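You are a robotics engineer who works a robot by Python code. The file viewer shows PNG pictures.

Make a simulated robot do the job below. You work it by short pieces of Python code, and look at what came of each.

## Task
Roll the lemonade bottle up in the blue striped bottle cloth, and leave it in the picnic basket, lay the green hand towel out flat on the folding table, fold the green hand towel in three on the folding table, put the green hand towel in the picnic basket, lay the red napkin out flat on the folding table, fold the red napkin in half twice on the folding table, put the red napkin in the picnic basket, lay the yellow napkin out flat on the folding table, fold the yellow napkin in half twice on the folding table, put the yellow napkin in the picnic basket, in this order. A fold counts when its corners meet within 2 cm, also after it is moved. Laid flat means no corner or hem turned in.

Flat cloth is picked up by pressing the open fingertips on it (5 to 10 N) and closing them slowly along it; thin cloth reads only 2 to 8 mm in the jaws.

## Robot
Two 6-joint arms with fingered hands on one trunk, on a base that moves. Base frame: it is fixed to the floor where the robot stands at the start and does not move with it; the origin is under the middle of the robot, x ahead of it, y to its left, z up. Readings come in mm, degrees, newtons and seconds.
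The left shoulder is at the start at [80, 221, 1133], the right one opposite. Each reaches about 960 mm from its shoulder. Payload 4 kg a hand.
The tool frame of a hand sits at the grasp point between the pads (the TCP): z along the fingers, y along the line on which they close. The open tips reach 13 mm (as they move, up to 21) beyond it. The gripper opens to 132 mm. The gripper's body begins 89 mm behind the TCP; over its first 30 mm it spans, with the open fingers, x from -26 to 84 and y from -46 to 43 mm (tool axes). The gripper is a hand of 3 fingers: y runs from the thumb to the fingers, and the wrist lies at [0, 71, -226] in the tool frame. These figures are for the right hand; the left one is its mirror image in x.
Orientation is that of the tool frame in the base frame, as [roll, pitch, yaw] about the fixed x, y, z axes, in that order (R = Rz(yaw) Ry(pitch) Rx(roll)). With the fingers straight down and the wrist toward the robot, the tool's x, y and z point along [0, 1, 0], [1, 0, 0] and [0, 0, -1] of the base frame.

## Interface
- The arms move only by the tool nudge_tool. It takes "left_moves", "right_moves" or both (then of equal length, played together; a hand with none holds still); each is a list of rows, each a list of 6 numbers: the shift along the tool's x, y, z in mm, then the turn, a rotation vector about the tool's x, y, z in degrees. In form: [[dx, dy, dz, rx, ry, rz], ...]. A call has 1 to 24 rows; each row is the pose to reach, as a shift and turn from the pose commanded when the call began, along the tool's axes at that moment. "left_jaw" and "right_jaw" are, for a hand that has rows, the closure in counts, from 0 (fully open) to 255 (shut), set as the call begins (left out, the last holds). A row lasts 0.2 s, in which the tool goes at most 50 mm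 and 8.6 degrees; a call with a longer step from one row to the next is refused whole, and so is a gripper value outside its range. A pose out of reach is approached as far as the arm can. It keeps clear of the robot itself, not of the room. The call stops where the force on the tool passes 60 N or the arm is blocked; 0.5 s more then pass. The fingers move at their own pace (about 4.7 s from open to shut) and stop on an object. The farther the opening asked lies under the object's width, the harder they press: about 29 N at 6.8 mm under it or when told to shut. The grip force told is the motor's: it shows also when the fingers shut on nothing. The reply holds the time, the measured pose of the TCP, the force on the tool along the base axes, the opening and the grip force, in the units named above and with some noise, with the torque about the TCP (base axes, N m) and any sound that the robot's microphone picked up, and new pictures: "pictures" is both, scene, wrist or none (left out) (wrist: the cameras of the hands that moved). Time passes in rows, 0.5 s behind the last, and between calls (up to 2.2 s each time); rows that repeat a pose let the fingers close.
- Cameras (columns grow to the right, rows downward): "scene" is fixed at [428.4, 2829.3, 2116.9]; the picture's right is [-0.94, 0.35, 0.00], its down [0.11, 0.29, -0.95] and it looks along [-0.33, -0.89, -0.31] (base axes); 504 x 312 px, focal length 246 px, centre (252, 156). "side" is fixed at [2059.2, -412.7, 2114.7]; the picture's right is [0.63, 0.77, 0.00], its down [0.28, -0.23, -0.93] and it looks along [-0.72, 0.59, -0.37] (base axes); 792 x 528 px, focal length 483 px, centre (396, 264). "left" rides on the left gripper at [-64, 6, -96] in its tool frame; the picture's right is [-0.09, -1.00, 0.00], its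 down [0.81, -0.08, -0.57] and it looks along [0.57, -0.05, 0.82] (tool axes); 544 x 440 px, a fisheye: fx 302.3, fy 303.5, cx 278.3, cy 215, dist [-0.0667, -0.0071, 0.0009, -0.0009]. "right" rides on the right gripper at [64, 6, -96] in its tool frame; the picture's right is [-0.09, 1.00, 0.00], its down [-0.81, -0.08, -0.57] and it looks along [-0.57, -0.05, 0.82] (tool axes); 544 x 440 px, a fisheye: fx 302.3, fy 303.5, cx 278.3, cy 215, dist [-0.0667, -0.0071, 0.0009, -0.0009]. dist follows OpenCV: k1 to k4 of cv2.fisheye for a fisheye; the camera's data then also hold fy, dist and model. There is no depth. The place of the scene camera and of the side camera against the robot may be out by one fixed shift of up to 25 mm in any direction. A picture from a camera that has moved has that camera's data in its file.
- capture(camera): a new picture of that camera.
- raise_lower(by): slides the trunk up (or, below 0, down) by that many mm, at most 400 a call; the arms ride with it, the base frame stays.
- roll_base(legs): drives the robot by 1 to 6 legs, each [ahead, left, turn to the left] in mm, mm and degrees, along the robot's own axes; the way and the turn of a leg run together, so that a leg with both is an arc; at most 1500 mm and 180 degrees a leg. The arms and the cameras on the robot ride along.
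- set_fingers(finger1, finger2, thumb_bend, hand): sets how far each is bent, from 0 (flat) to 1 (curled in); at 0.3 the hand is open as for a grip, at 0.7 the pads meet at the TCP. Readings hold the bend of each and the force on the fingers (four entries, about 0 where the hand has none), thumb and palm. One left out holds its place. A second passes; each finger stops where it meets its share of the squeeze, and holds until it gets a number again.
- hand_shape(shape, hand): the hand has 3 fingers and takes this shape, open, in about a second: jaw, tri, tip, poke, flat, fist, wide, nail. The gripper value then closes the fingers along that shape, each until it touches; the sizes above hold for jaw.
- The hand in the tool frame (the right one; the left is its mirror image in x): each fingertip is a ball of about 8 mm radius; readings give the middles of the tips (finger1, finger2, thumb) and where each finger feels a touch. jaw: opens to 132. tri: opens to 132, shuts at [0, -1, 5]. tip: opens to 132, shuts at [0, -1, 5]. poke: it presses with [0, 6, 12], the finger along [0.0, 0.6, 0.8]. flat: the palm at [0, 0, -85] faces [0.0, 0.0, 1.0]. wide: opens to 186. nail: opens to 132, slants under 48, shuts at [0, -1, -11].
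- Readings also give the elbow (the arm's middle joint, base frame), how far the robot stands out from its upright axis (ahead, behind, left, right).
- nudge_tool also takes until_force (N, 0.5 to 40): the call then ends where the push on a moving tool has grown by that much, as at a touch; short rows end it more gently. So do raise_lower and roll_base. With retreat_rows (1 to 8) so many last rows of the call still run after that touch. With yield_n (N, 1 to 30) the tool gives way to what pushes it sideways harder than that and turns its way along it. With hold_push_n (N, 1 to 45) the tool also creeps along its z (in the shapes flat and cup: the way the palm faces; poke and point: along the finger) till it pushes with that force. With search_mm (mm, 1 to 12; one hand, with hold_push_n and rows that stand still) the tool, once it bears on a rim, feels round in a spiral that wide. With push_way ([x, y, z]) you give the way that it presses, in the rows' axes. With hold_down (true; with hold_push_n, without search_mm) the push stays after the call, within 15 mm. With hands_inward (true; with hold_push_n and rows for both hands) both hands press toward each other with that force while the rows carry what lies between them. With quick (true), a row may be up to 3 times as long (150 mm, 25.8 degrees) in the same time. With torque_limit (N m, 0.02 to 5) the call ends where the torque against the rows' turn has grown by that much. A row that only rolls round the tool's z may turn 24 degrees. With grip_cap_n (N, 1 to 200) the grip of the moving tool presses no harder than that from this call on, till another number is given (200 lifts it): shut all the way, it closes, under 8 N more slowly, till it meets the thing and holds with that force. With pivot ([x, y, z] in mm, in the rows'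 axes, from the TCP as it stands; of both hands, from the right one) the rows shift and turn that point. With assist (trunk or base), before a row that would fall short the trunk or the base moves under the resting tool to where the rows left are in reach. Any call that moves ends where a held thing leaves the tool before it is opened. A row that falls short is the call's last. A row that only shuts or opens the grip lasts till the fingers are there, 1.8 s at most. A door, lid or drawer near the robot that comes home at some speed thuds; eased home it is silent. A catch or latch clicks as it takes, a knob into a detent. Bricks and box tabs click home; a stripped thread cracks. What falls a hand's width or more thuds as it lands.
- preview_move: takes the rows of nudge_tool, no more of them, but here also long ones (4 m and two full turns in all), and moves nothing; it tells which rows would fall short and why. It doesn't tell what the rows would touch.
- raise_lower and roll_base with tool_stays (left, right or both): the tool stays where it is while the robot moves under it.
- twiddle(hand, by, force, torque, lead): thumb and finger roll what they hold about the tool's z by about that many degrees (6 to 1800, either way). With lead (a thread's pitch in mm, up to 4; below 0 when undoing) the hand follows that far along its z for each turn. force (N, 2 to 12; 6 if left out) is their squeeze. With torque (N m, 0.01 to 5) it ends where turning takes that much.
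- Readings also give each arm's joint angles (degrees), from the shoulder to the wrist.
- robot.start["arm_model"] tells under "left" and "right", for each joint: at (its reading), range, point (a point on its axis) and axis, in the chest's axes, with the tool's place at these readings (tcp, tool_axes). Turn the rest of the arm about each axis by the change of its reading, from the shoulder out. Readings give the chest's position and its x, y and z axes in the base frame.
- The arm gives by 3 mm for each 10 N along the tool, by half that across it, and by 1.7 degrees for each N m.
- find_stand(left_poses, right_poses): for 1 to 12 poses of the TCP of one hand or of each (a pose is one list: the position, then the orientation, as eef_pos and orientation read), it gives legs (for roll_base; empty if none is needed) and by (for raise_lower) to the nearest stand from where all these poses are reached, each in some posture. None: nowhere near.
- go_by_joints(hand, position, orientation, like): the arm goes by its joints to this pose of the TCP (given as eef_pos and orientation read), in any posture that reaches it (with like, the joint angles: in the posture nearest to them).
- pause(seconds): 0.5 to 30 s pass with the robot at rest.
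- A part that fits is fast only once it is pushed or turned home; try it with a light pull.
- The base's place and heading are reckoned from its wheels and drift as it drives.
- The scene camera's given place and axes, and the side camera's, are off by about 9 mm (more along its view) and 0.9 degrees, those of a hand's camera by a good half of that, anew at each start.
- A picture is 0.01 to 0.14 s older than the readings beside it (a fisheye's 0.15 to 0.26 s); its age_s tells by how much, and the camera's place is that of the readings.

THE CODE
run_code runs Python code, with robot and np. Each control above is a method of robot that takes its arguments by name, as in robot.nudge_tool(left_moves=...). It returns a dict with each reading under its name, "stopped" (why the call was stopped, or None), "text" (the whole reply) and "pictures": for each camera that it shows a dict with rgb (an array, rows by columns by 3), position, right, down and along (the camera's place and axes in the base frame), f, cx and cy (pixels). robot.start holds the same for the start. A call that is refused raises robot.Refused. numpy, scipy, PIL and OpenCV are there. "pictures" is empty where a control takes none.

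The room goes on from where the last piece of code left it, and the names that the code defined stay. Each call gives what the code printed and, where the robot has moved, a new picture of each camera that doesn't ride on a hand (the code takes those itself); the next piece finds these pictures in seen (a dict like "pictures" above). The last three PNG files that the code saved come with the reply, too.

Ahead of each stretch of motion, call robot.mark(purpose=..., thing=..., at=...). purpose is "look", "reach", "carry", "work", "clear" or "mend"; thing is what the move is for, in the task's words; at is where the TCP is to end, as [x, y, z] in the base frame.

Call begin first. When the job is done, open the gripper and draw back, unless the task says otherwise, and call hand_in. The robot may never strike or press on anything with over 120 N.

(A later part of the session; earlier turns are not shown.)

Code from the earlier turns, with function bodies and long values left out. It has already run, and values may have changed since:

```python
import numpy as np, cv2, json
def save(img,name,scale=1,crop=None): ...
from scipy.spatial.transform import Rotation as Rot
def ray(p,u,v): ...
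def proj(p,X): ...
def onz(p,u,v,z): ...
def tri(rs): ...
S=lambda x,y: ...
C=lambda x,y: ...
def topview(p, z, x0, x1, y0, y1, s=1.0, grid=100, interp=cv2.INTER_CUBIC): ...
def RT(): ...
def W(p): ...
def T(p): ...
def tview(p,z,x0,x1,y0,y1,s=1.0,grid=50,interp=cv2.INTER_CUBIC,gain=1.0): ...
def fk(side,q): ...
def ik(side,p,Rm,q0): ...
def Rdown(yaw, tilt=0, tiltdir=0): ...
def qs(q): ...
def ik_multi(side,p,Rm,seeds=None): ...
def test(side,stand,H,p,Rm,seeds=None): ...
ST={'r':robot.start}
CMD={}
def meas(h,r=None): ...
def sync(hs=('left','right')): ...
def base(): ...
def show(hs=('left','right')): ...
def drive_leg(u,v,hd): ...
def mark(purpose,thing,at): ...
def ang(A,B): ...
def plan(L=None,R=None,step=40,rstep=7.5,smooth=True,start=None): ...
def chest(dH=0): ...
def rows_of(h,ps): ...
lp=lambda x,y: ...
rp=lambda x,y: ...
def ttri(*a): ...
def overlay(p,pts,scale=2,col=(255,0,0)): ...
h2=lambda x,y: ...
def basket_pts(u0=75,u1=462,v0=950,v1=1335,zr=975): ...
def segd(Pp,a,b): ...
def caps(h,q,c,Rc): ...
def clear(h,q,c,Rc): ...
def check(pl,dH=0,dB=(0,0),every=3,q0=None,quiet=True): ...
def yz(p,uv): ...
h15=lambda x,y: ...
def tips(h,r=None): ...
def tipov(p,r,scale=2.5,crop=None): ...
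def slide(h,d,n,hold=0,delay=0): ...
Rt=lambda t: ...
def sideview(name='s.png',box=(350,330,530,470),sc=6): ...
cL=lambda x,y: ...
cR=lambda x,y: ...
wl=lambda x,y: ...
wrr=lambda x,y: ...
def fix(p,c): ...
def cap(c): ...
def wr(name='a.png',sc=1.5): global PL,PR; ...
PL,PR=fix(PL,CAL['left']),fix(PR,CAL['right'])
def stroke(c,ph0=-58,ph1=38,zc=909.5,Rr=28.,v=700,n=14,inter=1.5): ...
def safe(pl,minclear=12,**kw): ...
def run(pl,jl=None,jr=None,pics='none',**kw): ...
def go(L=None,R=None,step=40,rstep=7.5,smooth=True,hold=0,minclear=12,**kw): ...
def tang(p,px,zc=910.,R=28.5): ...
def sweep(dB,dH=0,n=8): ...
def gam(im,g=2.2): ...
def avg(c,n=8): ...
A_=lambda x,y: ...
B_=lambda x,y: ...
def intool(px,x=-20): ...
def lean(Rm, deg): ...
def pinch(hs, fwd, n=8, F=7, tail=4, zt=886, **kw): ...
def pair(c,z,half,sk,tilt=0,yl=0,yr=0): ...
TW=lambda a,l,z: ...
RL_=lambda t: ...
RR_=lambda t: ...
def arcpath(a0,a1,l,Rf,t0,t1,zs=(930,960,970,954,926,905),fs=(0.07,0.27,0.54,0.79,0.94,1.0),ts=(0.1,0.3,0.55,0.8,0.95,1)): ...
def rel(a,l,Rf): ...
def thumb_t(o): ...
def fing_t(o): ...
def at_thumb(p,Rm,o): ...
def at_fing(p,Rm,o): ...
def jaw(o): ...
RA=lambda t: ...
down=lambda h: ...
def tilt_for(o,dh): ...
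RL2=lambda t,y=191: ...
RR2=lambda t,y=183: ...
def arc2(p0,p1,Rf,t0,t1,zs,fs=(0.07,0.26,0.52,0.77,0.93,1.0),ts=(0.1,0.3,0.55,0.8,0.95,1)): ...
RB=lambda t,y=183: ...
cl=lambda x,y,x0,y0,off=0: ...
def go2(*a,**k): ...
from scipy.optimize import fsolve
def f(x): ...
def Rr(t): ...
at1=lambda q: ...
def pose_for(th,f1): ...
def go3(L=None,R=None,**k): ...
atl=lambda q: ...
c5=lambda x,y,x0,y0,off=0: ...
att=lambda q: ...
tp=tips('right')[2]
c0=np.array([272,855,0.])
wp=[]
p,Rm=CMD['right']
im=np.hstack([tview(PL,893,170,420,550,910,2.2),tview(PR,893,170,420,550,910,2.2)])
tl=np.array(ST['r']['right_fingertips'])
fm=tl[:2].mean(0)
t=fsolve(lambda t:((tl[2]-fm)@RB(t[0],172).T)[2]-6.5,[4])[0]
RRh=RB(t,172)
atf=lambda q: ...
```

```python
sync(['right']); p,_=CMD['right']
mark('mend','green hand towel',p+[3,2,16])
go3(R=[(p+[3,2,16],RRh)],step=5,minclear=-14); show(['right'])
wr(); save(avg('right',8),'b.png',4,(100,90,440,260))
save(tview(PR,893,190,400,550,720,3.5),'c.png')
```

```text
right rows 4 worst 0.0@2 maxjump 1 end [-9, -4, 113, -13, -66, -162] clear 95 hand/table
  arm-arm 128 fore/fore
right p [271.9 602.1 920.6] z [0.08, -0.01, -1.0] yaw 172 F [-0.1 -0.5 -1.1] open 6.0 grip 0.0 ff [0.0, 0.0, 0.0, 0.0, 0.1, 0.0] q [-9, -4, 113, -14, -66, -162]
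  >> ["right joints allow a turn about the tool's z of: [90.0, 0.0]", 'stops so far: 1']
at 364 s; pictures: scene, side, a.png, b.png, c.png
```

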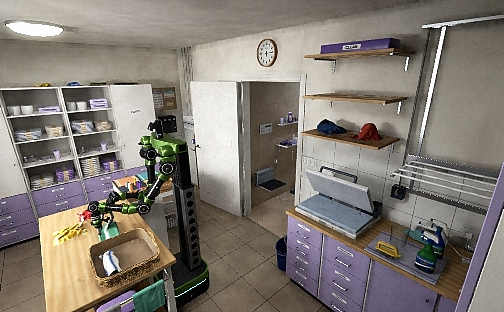

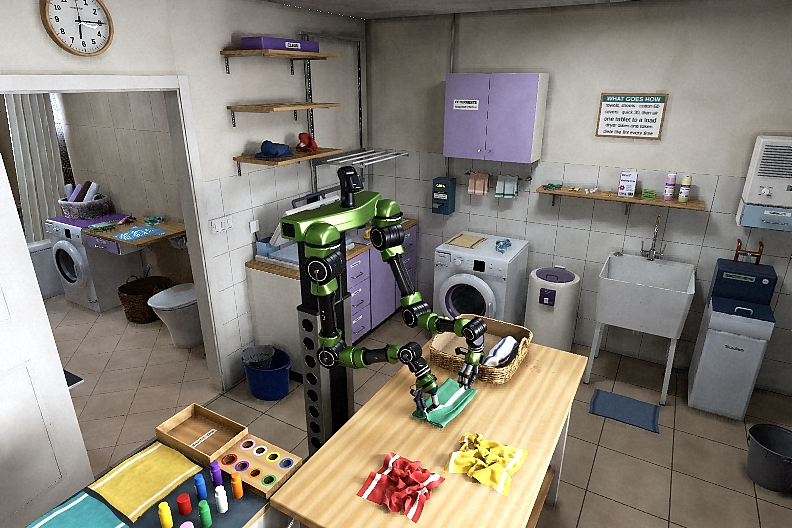

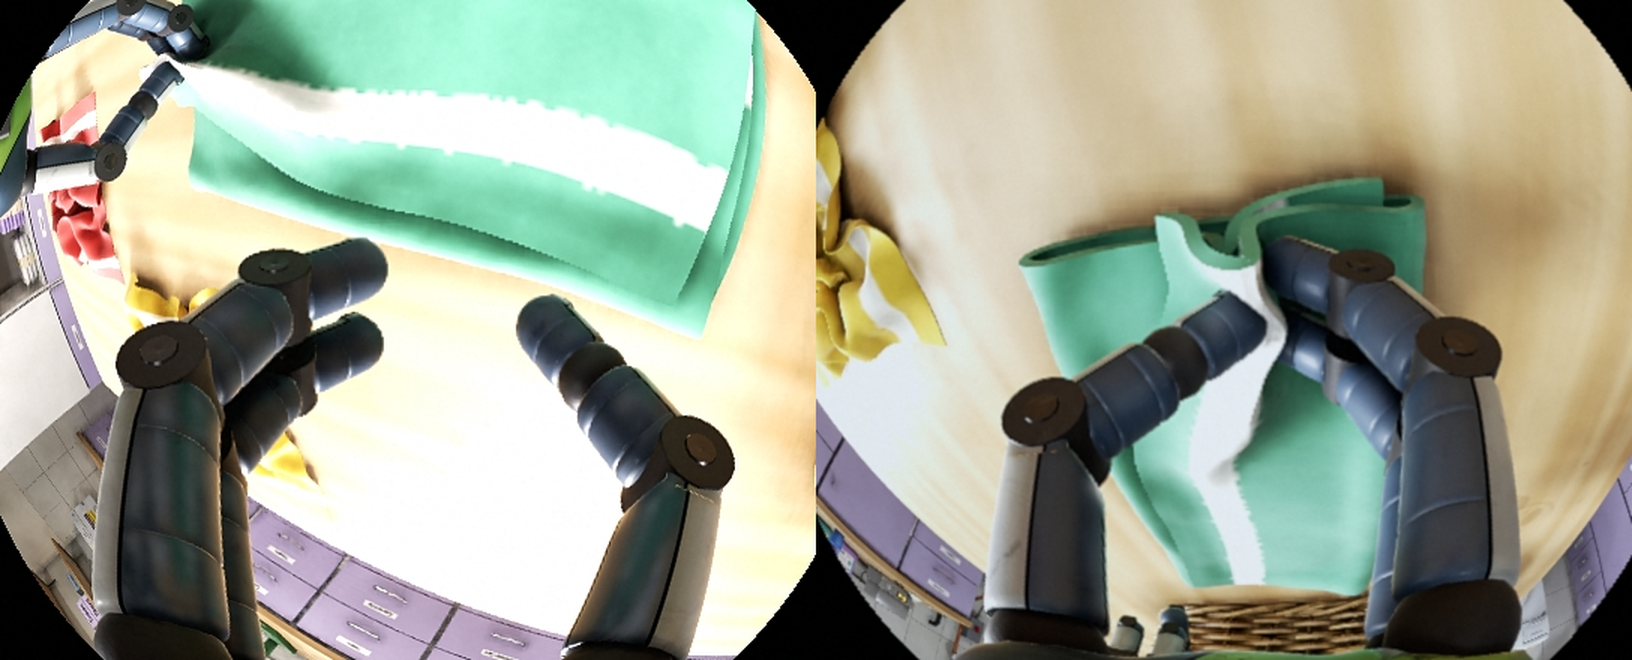

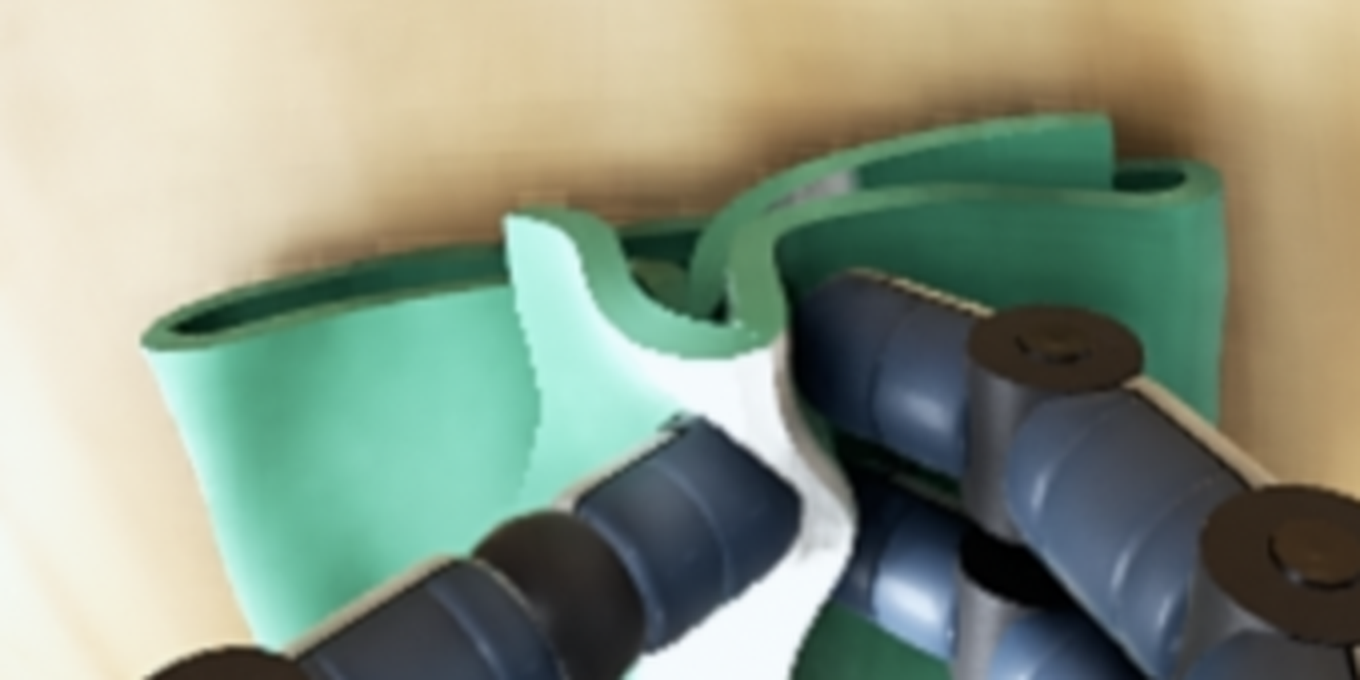

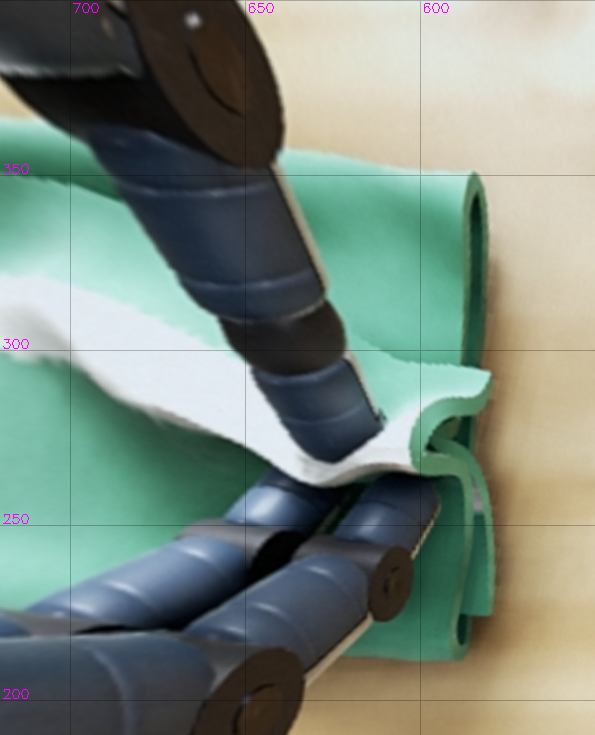

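```python
p,_=CMD['right']
mark('mend','green hand towel',p+[22,2,-2])
go(R=[(p+[22,2,-2],RRh)],step=6,minclear=-14); show(['right']); print(tips('right'))
wr()
save(tview(PR,893,190,400,550,720,3.5),'c.png')
```

```text
right rows 4 worst 0.0@0 maxjump 1 end [-9, 0, 109, -13, -66, -162] clear 105 hand/table
  arm-arm 119 fore/fore
right p [293.6 604.2 918.9] z [0.08, -0.01, -1.0] yaw 172 F [-0.3 -0.8 -0.6] open 6.0 grip 0.1 ff [0.0, 0.0, 0.0, 0.1, 0.1, 0.0] q [-9, -1, 110, -14, -66, -162]
  >> ["right joints allow a turn about the tool's z of: [90.0, 0.0]", 'stops so far: 1']
[[276.6 594.6 911.5]
 [279.9 618.8 911.5]
 [294.2 603.5 920.2]]
at 365 s; pictures: scene, side, a.png, c.png
```

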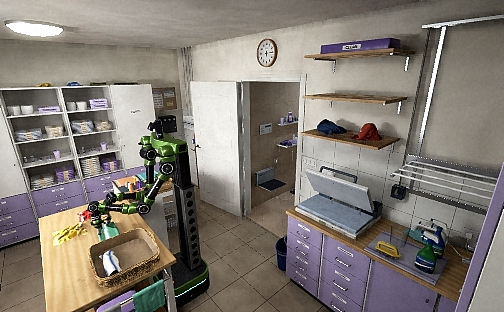

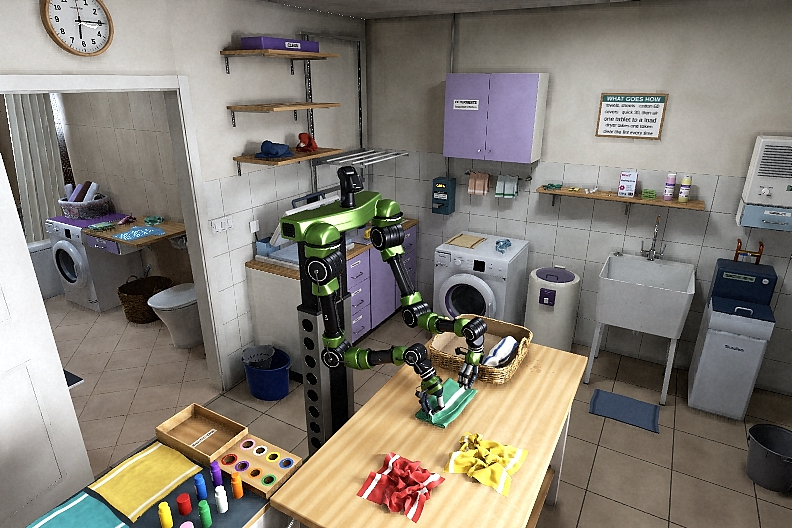

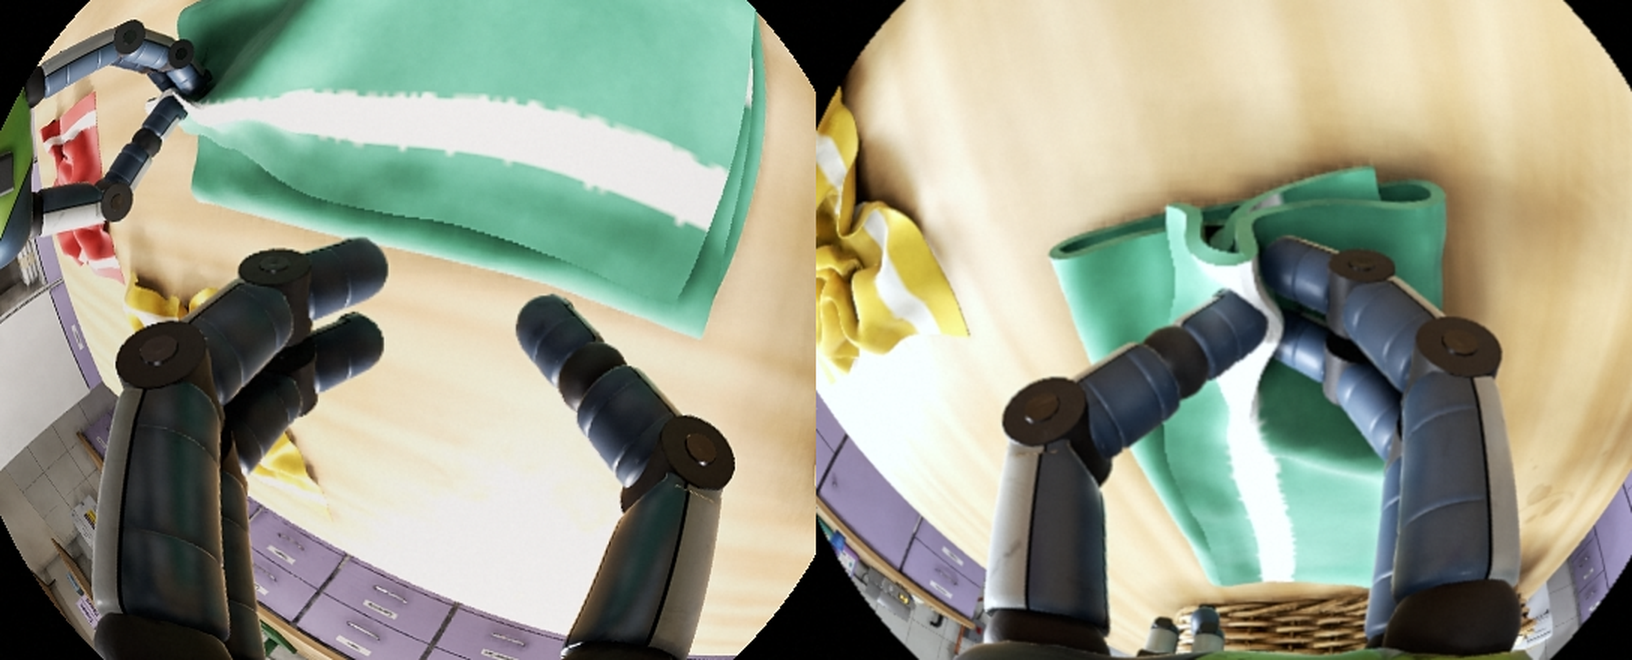

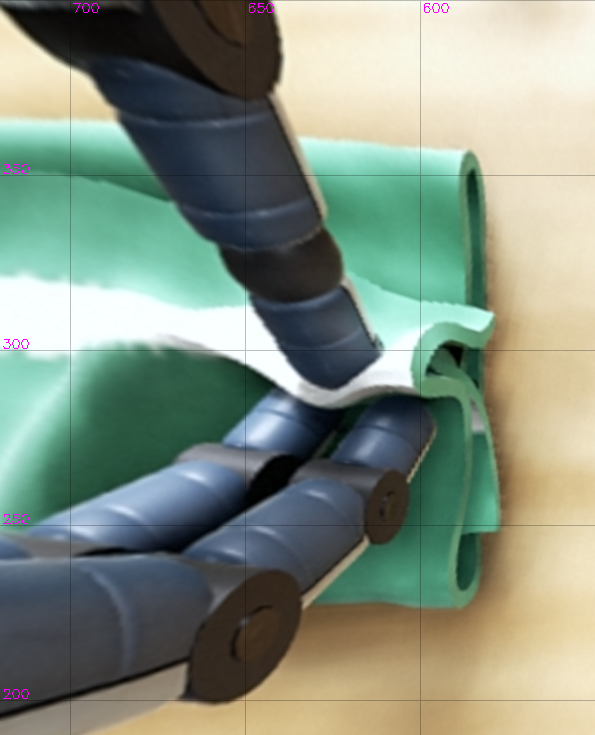

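```python
ST['r']=robot.set_fingers(thumb_bend=0.42,hand='right'); show(['right']); print(tips('right'))
wr(); save(avg('right',8),'b.png',4,(100,90,440,260))
save(tview(PR,893,190,400,550,720,3.5),'c.png')
```

```text
right p [293.5 604.4 918.9] z [0.08, -0.01, -1.0] yaw 172 F [-0.5 -0.7 -0.6] open 51.4 grip 0.1 ff [0.0, 0.0, 0.1, 0.1, 0.1, 0.1] q [-9, -1, 109, -14, -66, -162]
  >> ['stops so far: 1']
[[280.5 594.9 913.3]
 [284.1 617.9 912.7]
 [346.4 597.5 918.5]]
at 366 s; pictures: scene, side, a.png, b.png, c.png
```

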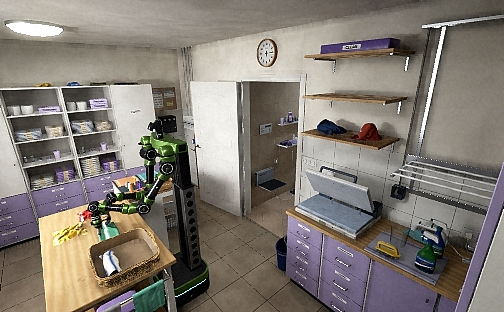

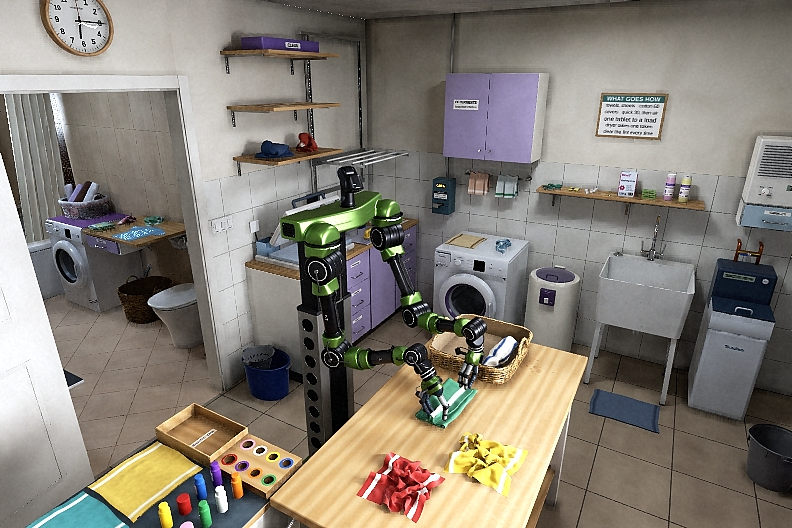

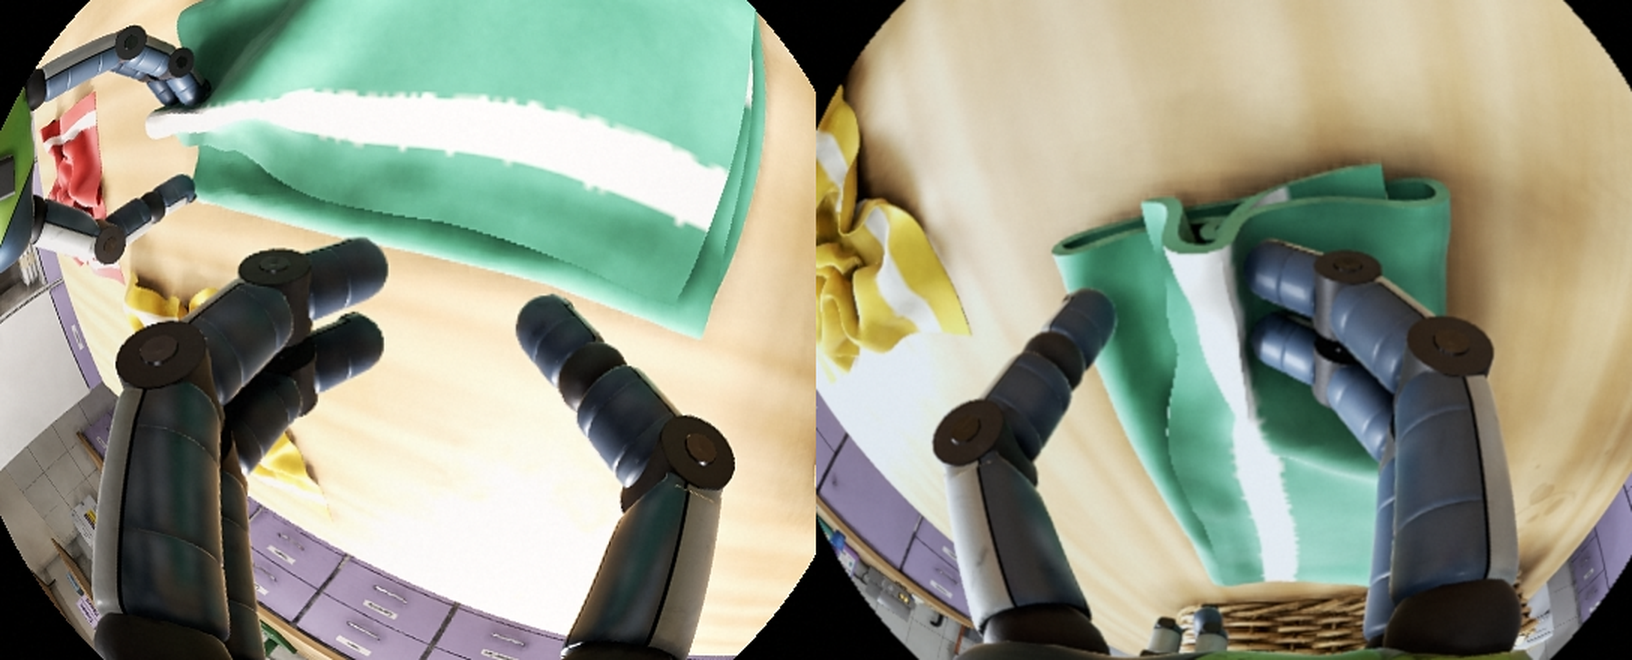

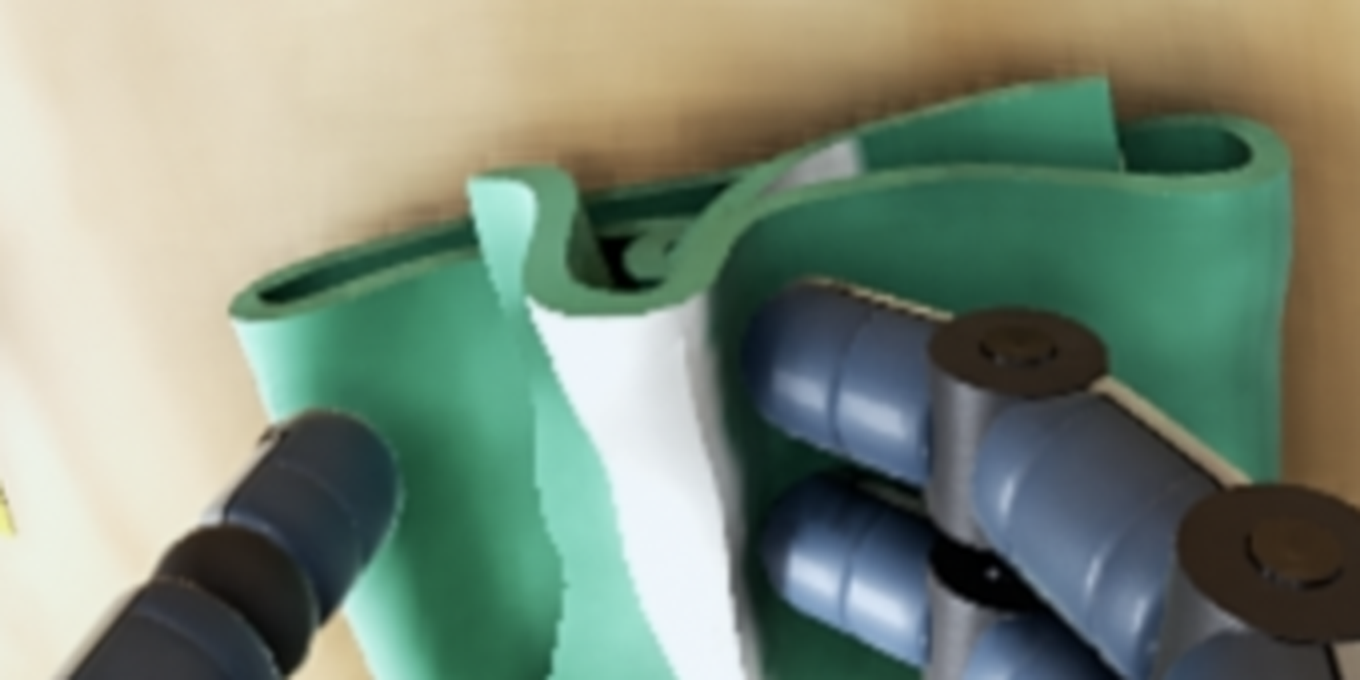

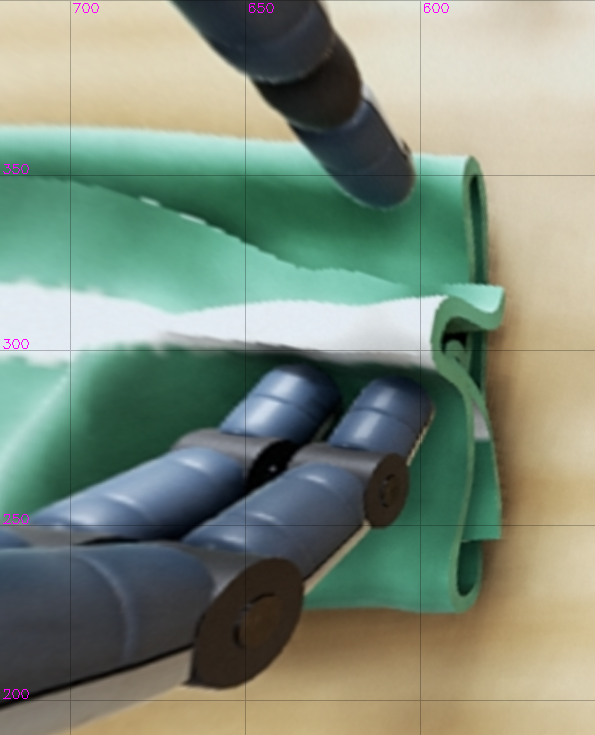

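```python
sync(['right']); o=30; RRh=RB(tilt_for(o,0),176); p,Rm=CMD['right']
mark('mend','green hand towel',[290,606,913])
go3(R=[(p+[0,0,13],Rm)],step=7,minclear=-14)
go3(R=[((301,606,933),RRh)],step=4,rstep=2.5,jr=jaw(o),minclear=-14,hold=1)
go(R=[((301,606,910.3),RRh)],step=6,minclear=-14); show(['right']); print(tips('right'))
wr('b.png')
run({'right':[CMD['right']]*2},jr=255); show(['right']); print(tips('right'))
p,_=CMD['right']
go(R=[(p+[0,0,4],RRh),(p+[-11,1,4],RRh)],step=4,minclear=-14); show(['right'])
wr()
save(tview(PR,893,190,400,550,720,3.5),'c.png')
```

```text
right rows 2 worst 0.0@0 maxjump 1 end [-9, 0, 111, -13, -68, -163] clear 110 hand/table
  arm-arm 118 fore/fore
right rows 4 worst 0.0@0 maxjump 2 end [-7, 5, 107, -8, -74, -169] clear 117 hand/table
  arm-arm 113 fore/fore
right rows 4 worst 0.0@2 maxjump 1 end [-7, 4, 104, -8, -70, -168] clear 95 hand/table
  arm-arm 114 fore/fore
right p [300.8 605.7 910.7] z [-0.03, 0.0, -1.0] yaw 176 F [ 0.2 -0.1  0.6] open 31.0 grip 0.1 ff [0.1, 0.0, 0.1, 0.1, 0.0, 0.0] q [-8, 4, 104, -8, -70, -168]
  >> ["right joints allow a turn about the tool's z of: [90.0, 0.0]", 'stops so far: 1']
[[276.8 595.4 906.9]
 [278.4 619.1 905.5]
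 [324.7 604.1 906.2]]
right p [300.7 605.8 910.6] z [-0.03, 0.0, -1.0] yaw 176 F [-0.1 -0.1  0.9] open 0.0 grip 29.1 ff [0.0, 0.1, 0.1, 0.0, 0.0, 0.1] q [-7, 4, 104, -8, -70, -168]
  >> ["right joints allow a turn about the tool's z of: [90.0, 0.0]", 'stops so far: 1']
[[295.  594.  904.8]
 [296.6 617.1 904.8]
 [314.  604.4 905.6]]
right rows 4 worst 0.0@1 maxjump 1 end [-8, 2, 106, -8, -71, -168] clear 99 hand/table
  arm-arm 117 fore/fore
right p [290.3 607.  914.9] z [-0.03, 0.0, -1.0] yaw 176 F [ 0.3  0.1 -0.6] open 0.0 grip 28.9 ff [0.0, 0.0, 0.0, 0.0, 0.0, 0.0] q [-8, 2, 107, -8, -72, -168]
  >> ["right joints allow a turn about the tool's z of: [90.0, 0.0]", 'stops so far: 1']
at 374 s; pictures: scene, side, b.png, a.png, c.png
```

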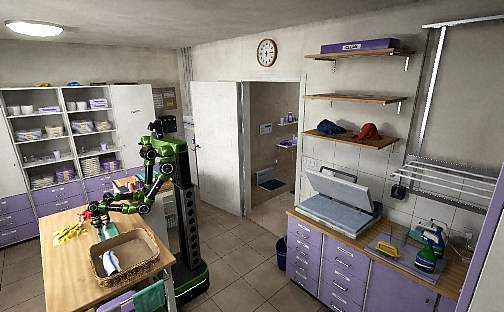

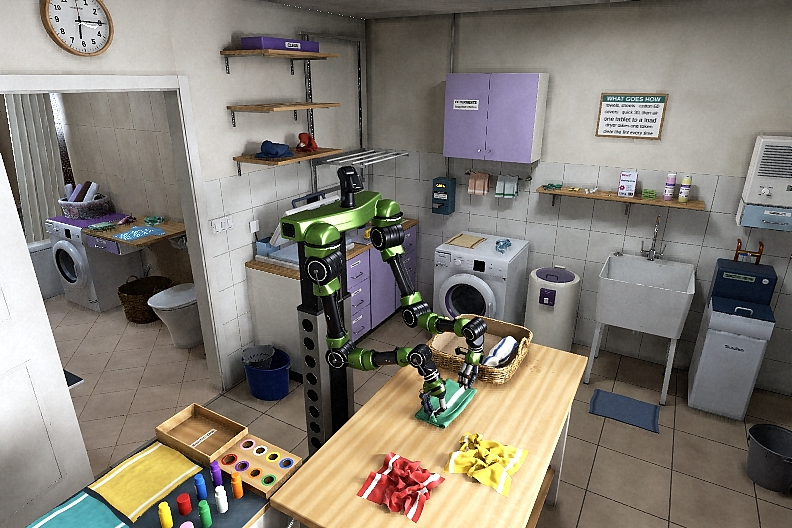

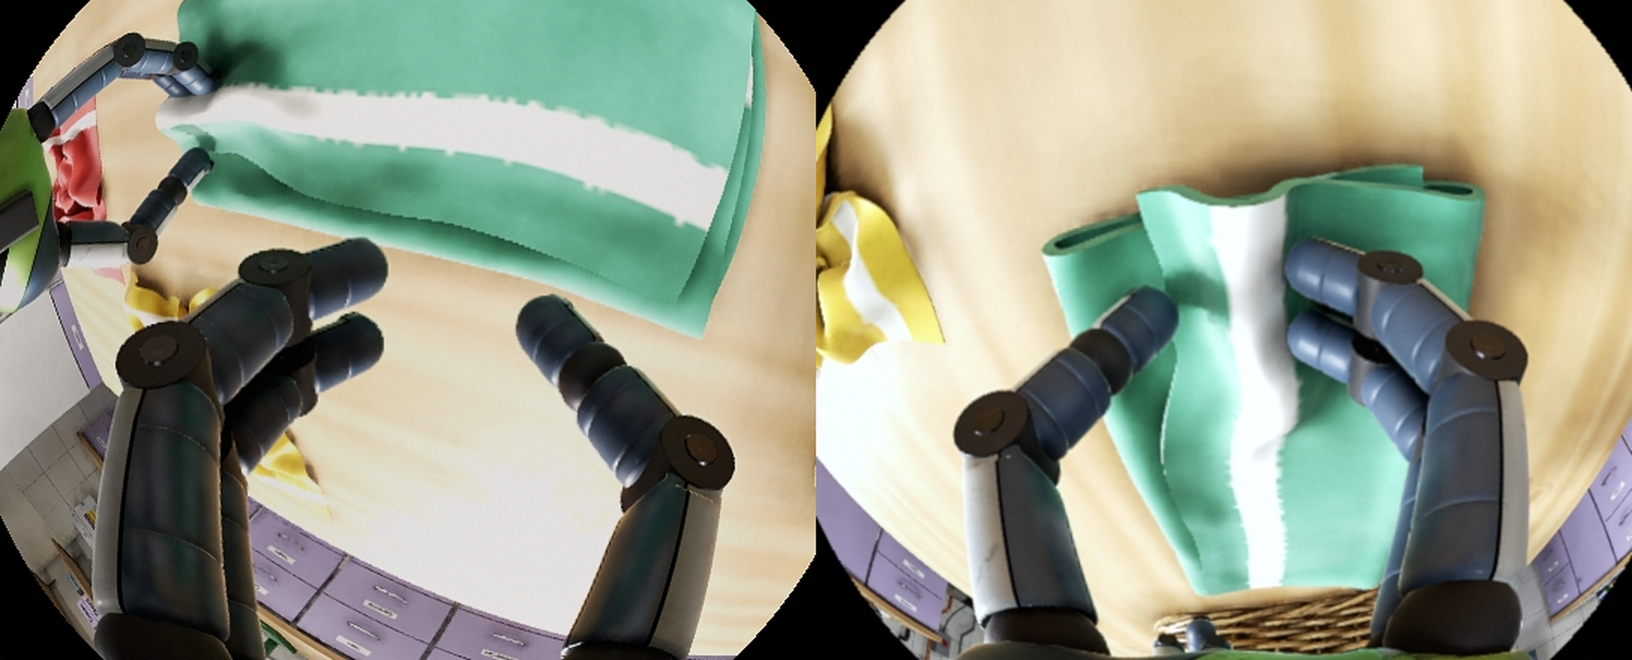

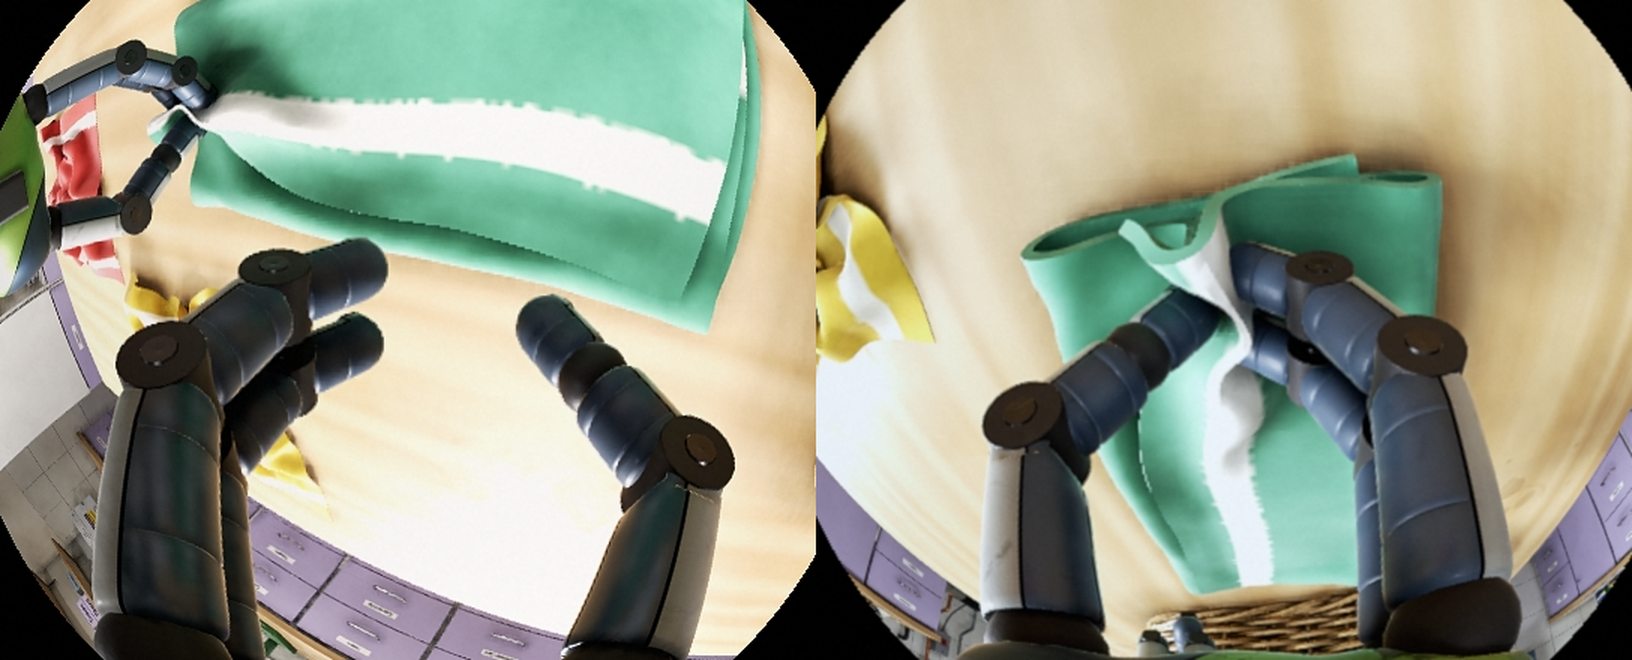

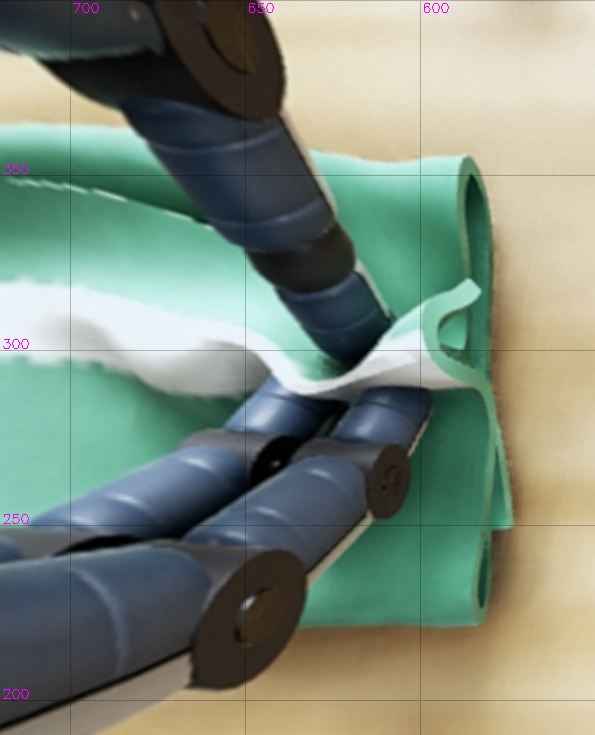

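```python
p,_=CMD['right']
mark('mend','green hand towel',p+[-17,2,0])
go(R=[(p+[-17,2,0],RRh)],step=5,minclear=-14); show(['right'])
wr()
save(tview(PR,893,190,400,550,720,3.5),'c.png')
```

```text
right rows 4 worst 0.0@0 maxjump 1 end [-8, 0, 109, -8, -71, -167] clear 99 hand/table
  arm-arm 119 fore/fore
right p [273.1 608.6 914.9] z [-0.03, 0.0, -1.0] yaw 176 F [ 0.1 -0.5 -0.3] open 0.0 grip 29.2 ff [0.1, 0.0, 0.1, 0.1, 0.0, 0.1] q [-8, 0, 110, -9, -72, -167]
  >> ["right joints allow a turn about the tool's z of: [80.0, 0.0]", 'stops so far: 1']
at 375 s; pictures: scene, side, a.png, c.png
```

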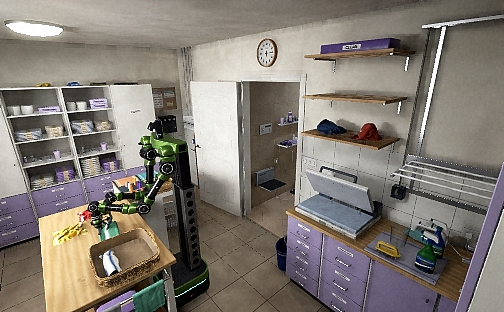

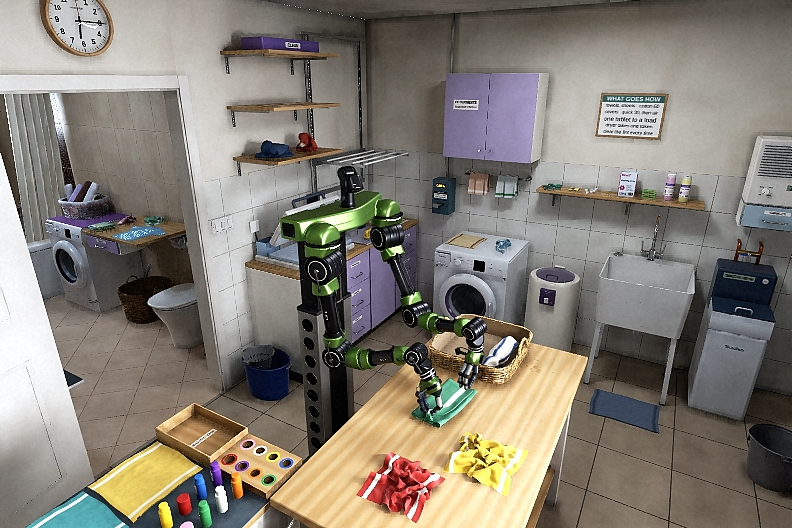

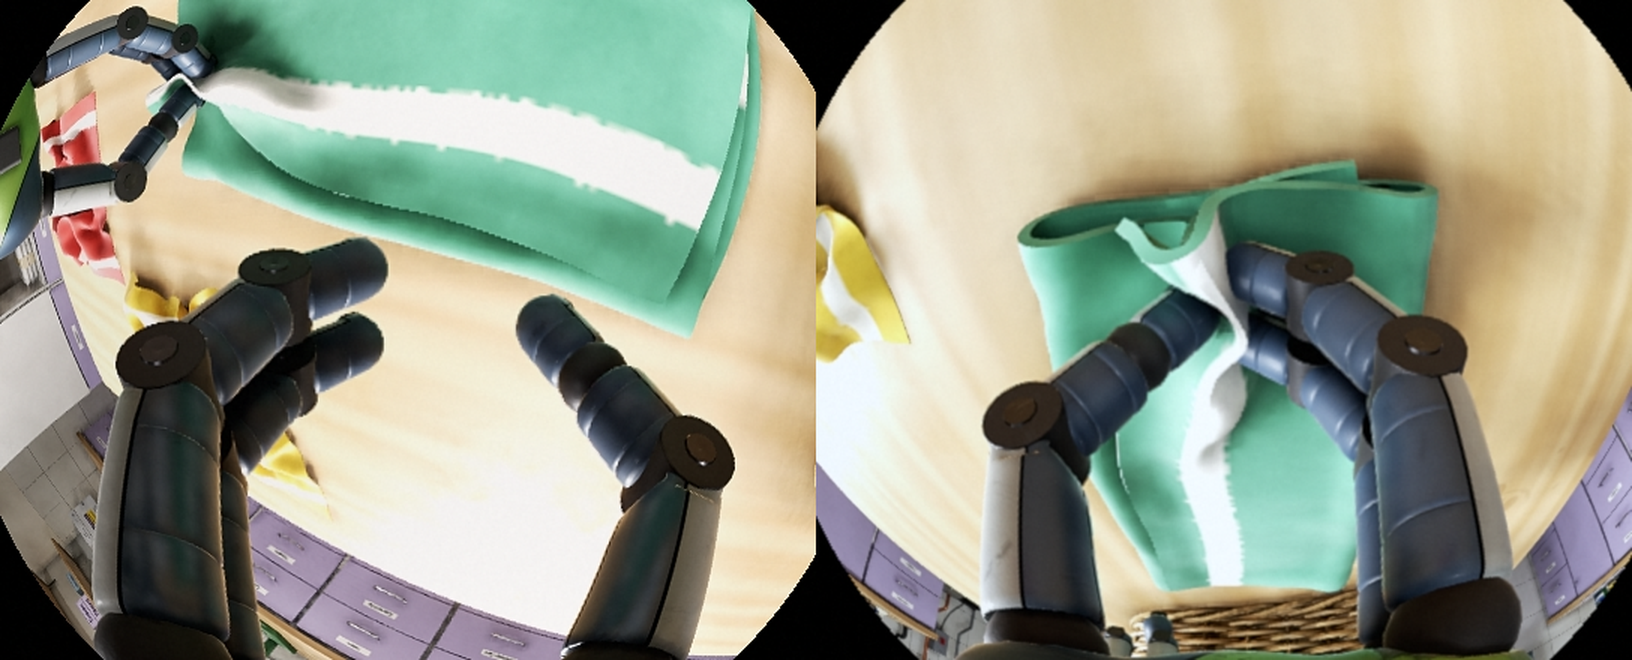

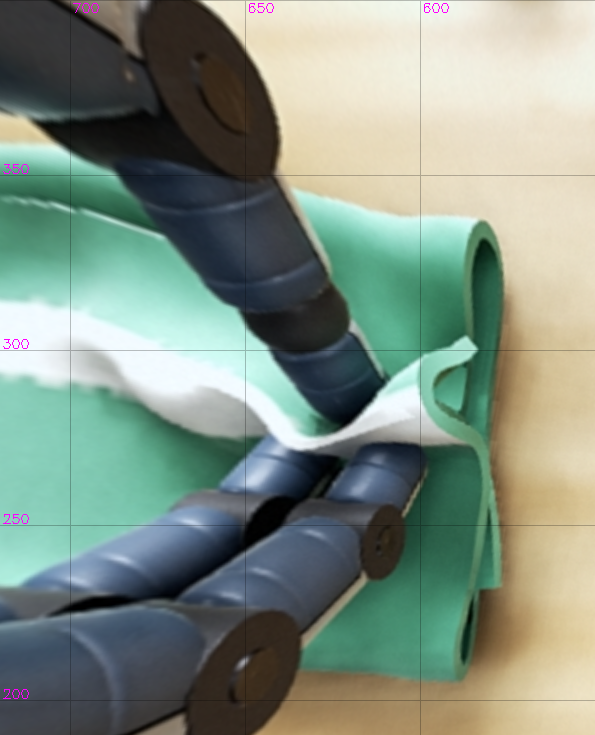

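```python
sync(['right']); tl=np.array(ST['r']['right_fingertips']); fm=tl[:2].mean(0); fp=tips('right')[:2].mean(0); print(tl,fp)
RRh=RB(-1.0,178); atf=lambda q:(np.array(q,float)-RRh@fm,RRh)
mark('mend','green hand towel',[273,608,903])
go(R=[atf((fp[0],fp[1],896.8))],step=3.5,minclear=-14,hold=1); show(['right']); print(tips('right'))
ST['r']=robot.set_fingers(thumb_bend=0.56,hand='right'); show(['right']); print(tips('right'))
wr()
save(tview(PR,893,190,400,550,720,3.5),'c.png')
```

```text
[[ 12.1   4.6   5.9]
 [-11.    4.7   5.9]
 [  0.4 -13.6   4.6]] [268.3 608.4 909.1]
right rows 5 worst 0.0@2 maxjump 1 end [-8, -1, 108, -7, -69, -169] clear 88 hand/table
  arm-arm 123 fore/fore
right p [273.3 609.9 905. ] z [-0.02, 0.0, -1.0] yaw 178 F [-0.4  0.4  6.1] open 0.0 grip 28.9 ff [0.0, 0.0, 0.0, 0.1, 0.1, 0.0] q [-8, -1, 108, -7, -69, -169]
  >> ["right joints allow a turn about the tool's z of: [90.0, 0.0]", 'stops so far: 1']
[[267.3 598.2 900.2]
 [268.9 621.1 899.2]
 [285.2 609.8 900.7]]
right p [272.7 609.3 903.2] z [-0.02, 0.0, -1.0] yaw 178 F [-1.  -0.8  2.6] open 7.7 grip 0.0 ff [0.0, 0.1, 0.1, 0.0, 0.1, 0.0] q [-8, -1, 108, -7, -69, -169]
  >> ['stops so far: 1']
[[289.5 596.9 909.3]
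 [291.1 620.3 910.1]
 [305.2 607.9 898.3]]
at 378 s; pictures: scene, side, a.png, c.png
```

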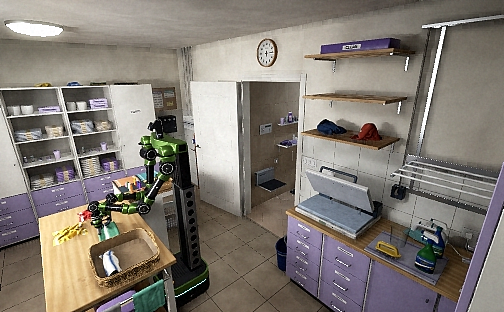

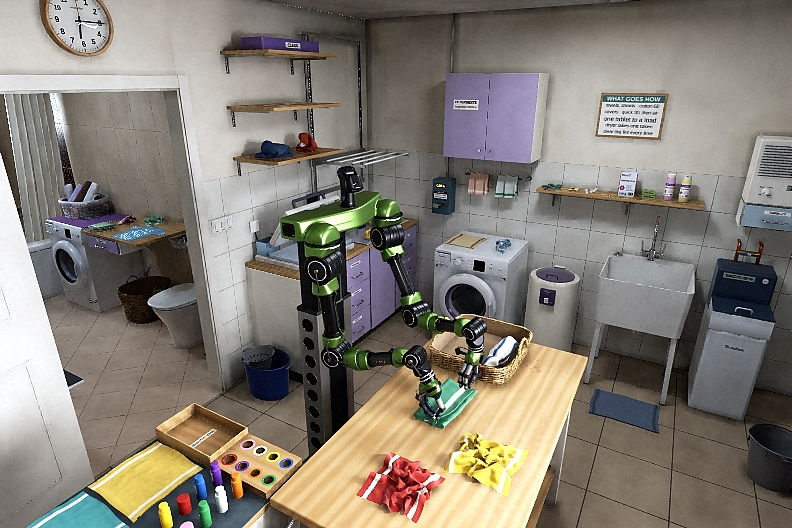

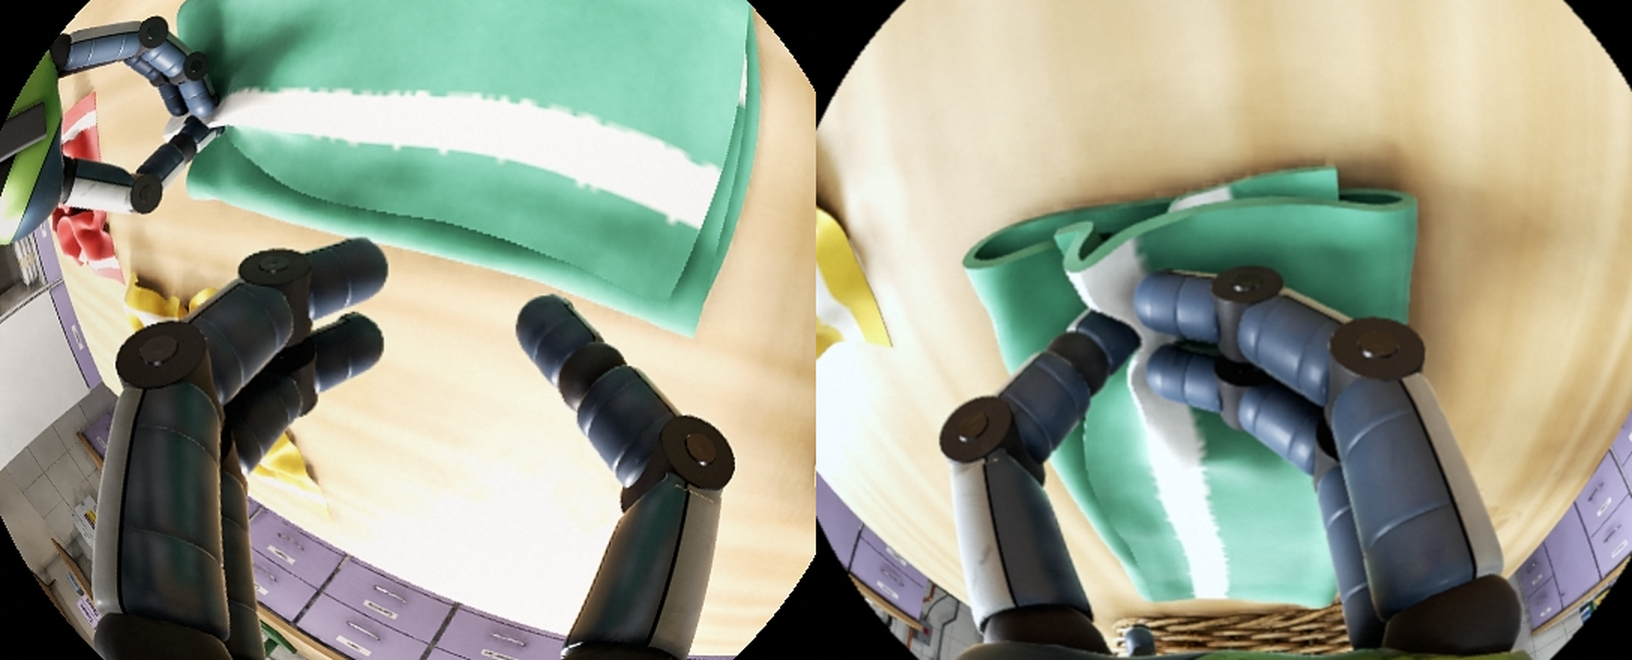

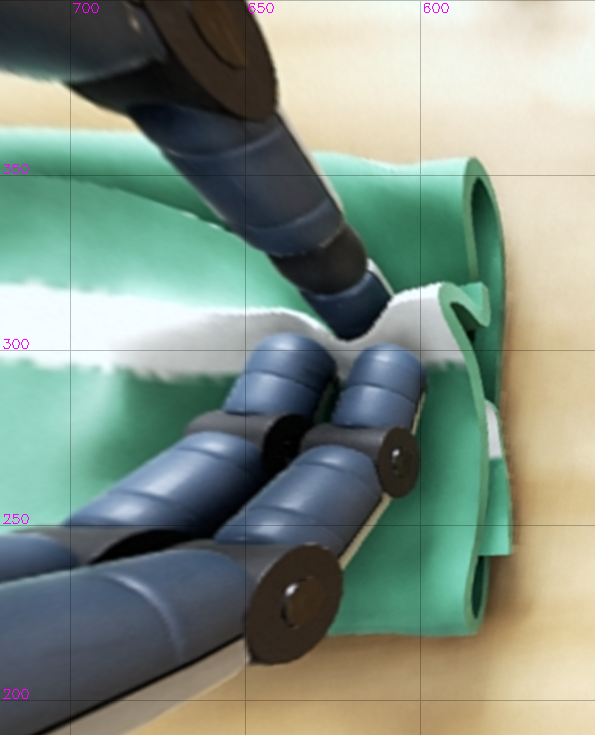

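```python
ST['r']=robot.set_fingers(finger1=0.68,finger2=0.68,thumb_bend=0.56,hand='right'); show(['right']); print(tips('right'))
wr()
save(tview(PR,893,190,400,550,720,3.5),'c.png')
```

```text
right p [273.4 609.2 903.8] z [-0.02, 0.0, -1.0] yaw 178 F [ 0.9 -1.   3.1] open 27.5 grip 0.0 ff [0.0, 0.1, 0.0, 0.0, 0.0, 0.0] q [-8, -1, 108, -7, -69, -169]
  >> ['stops so far: 1']
[[263.6 597.7 899.3]
 [266.2 621.1 899.5]
 [305.2 607.8 899.8]]
at 379 s; pictures: scene, side, a.png, c.png
```

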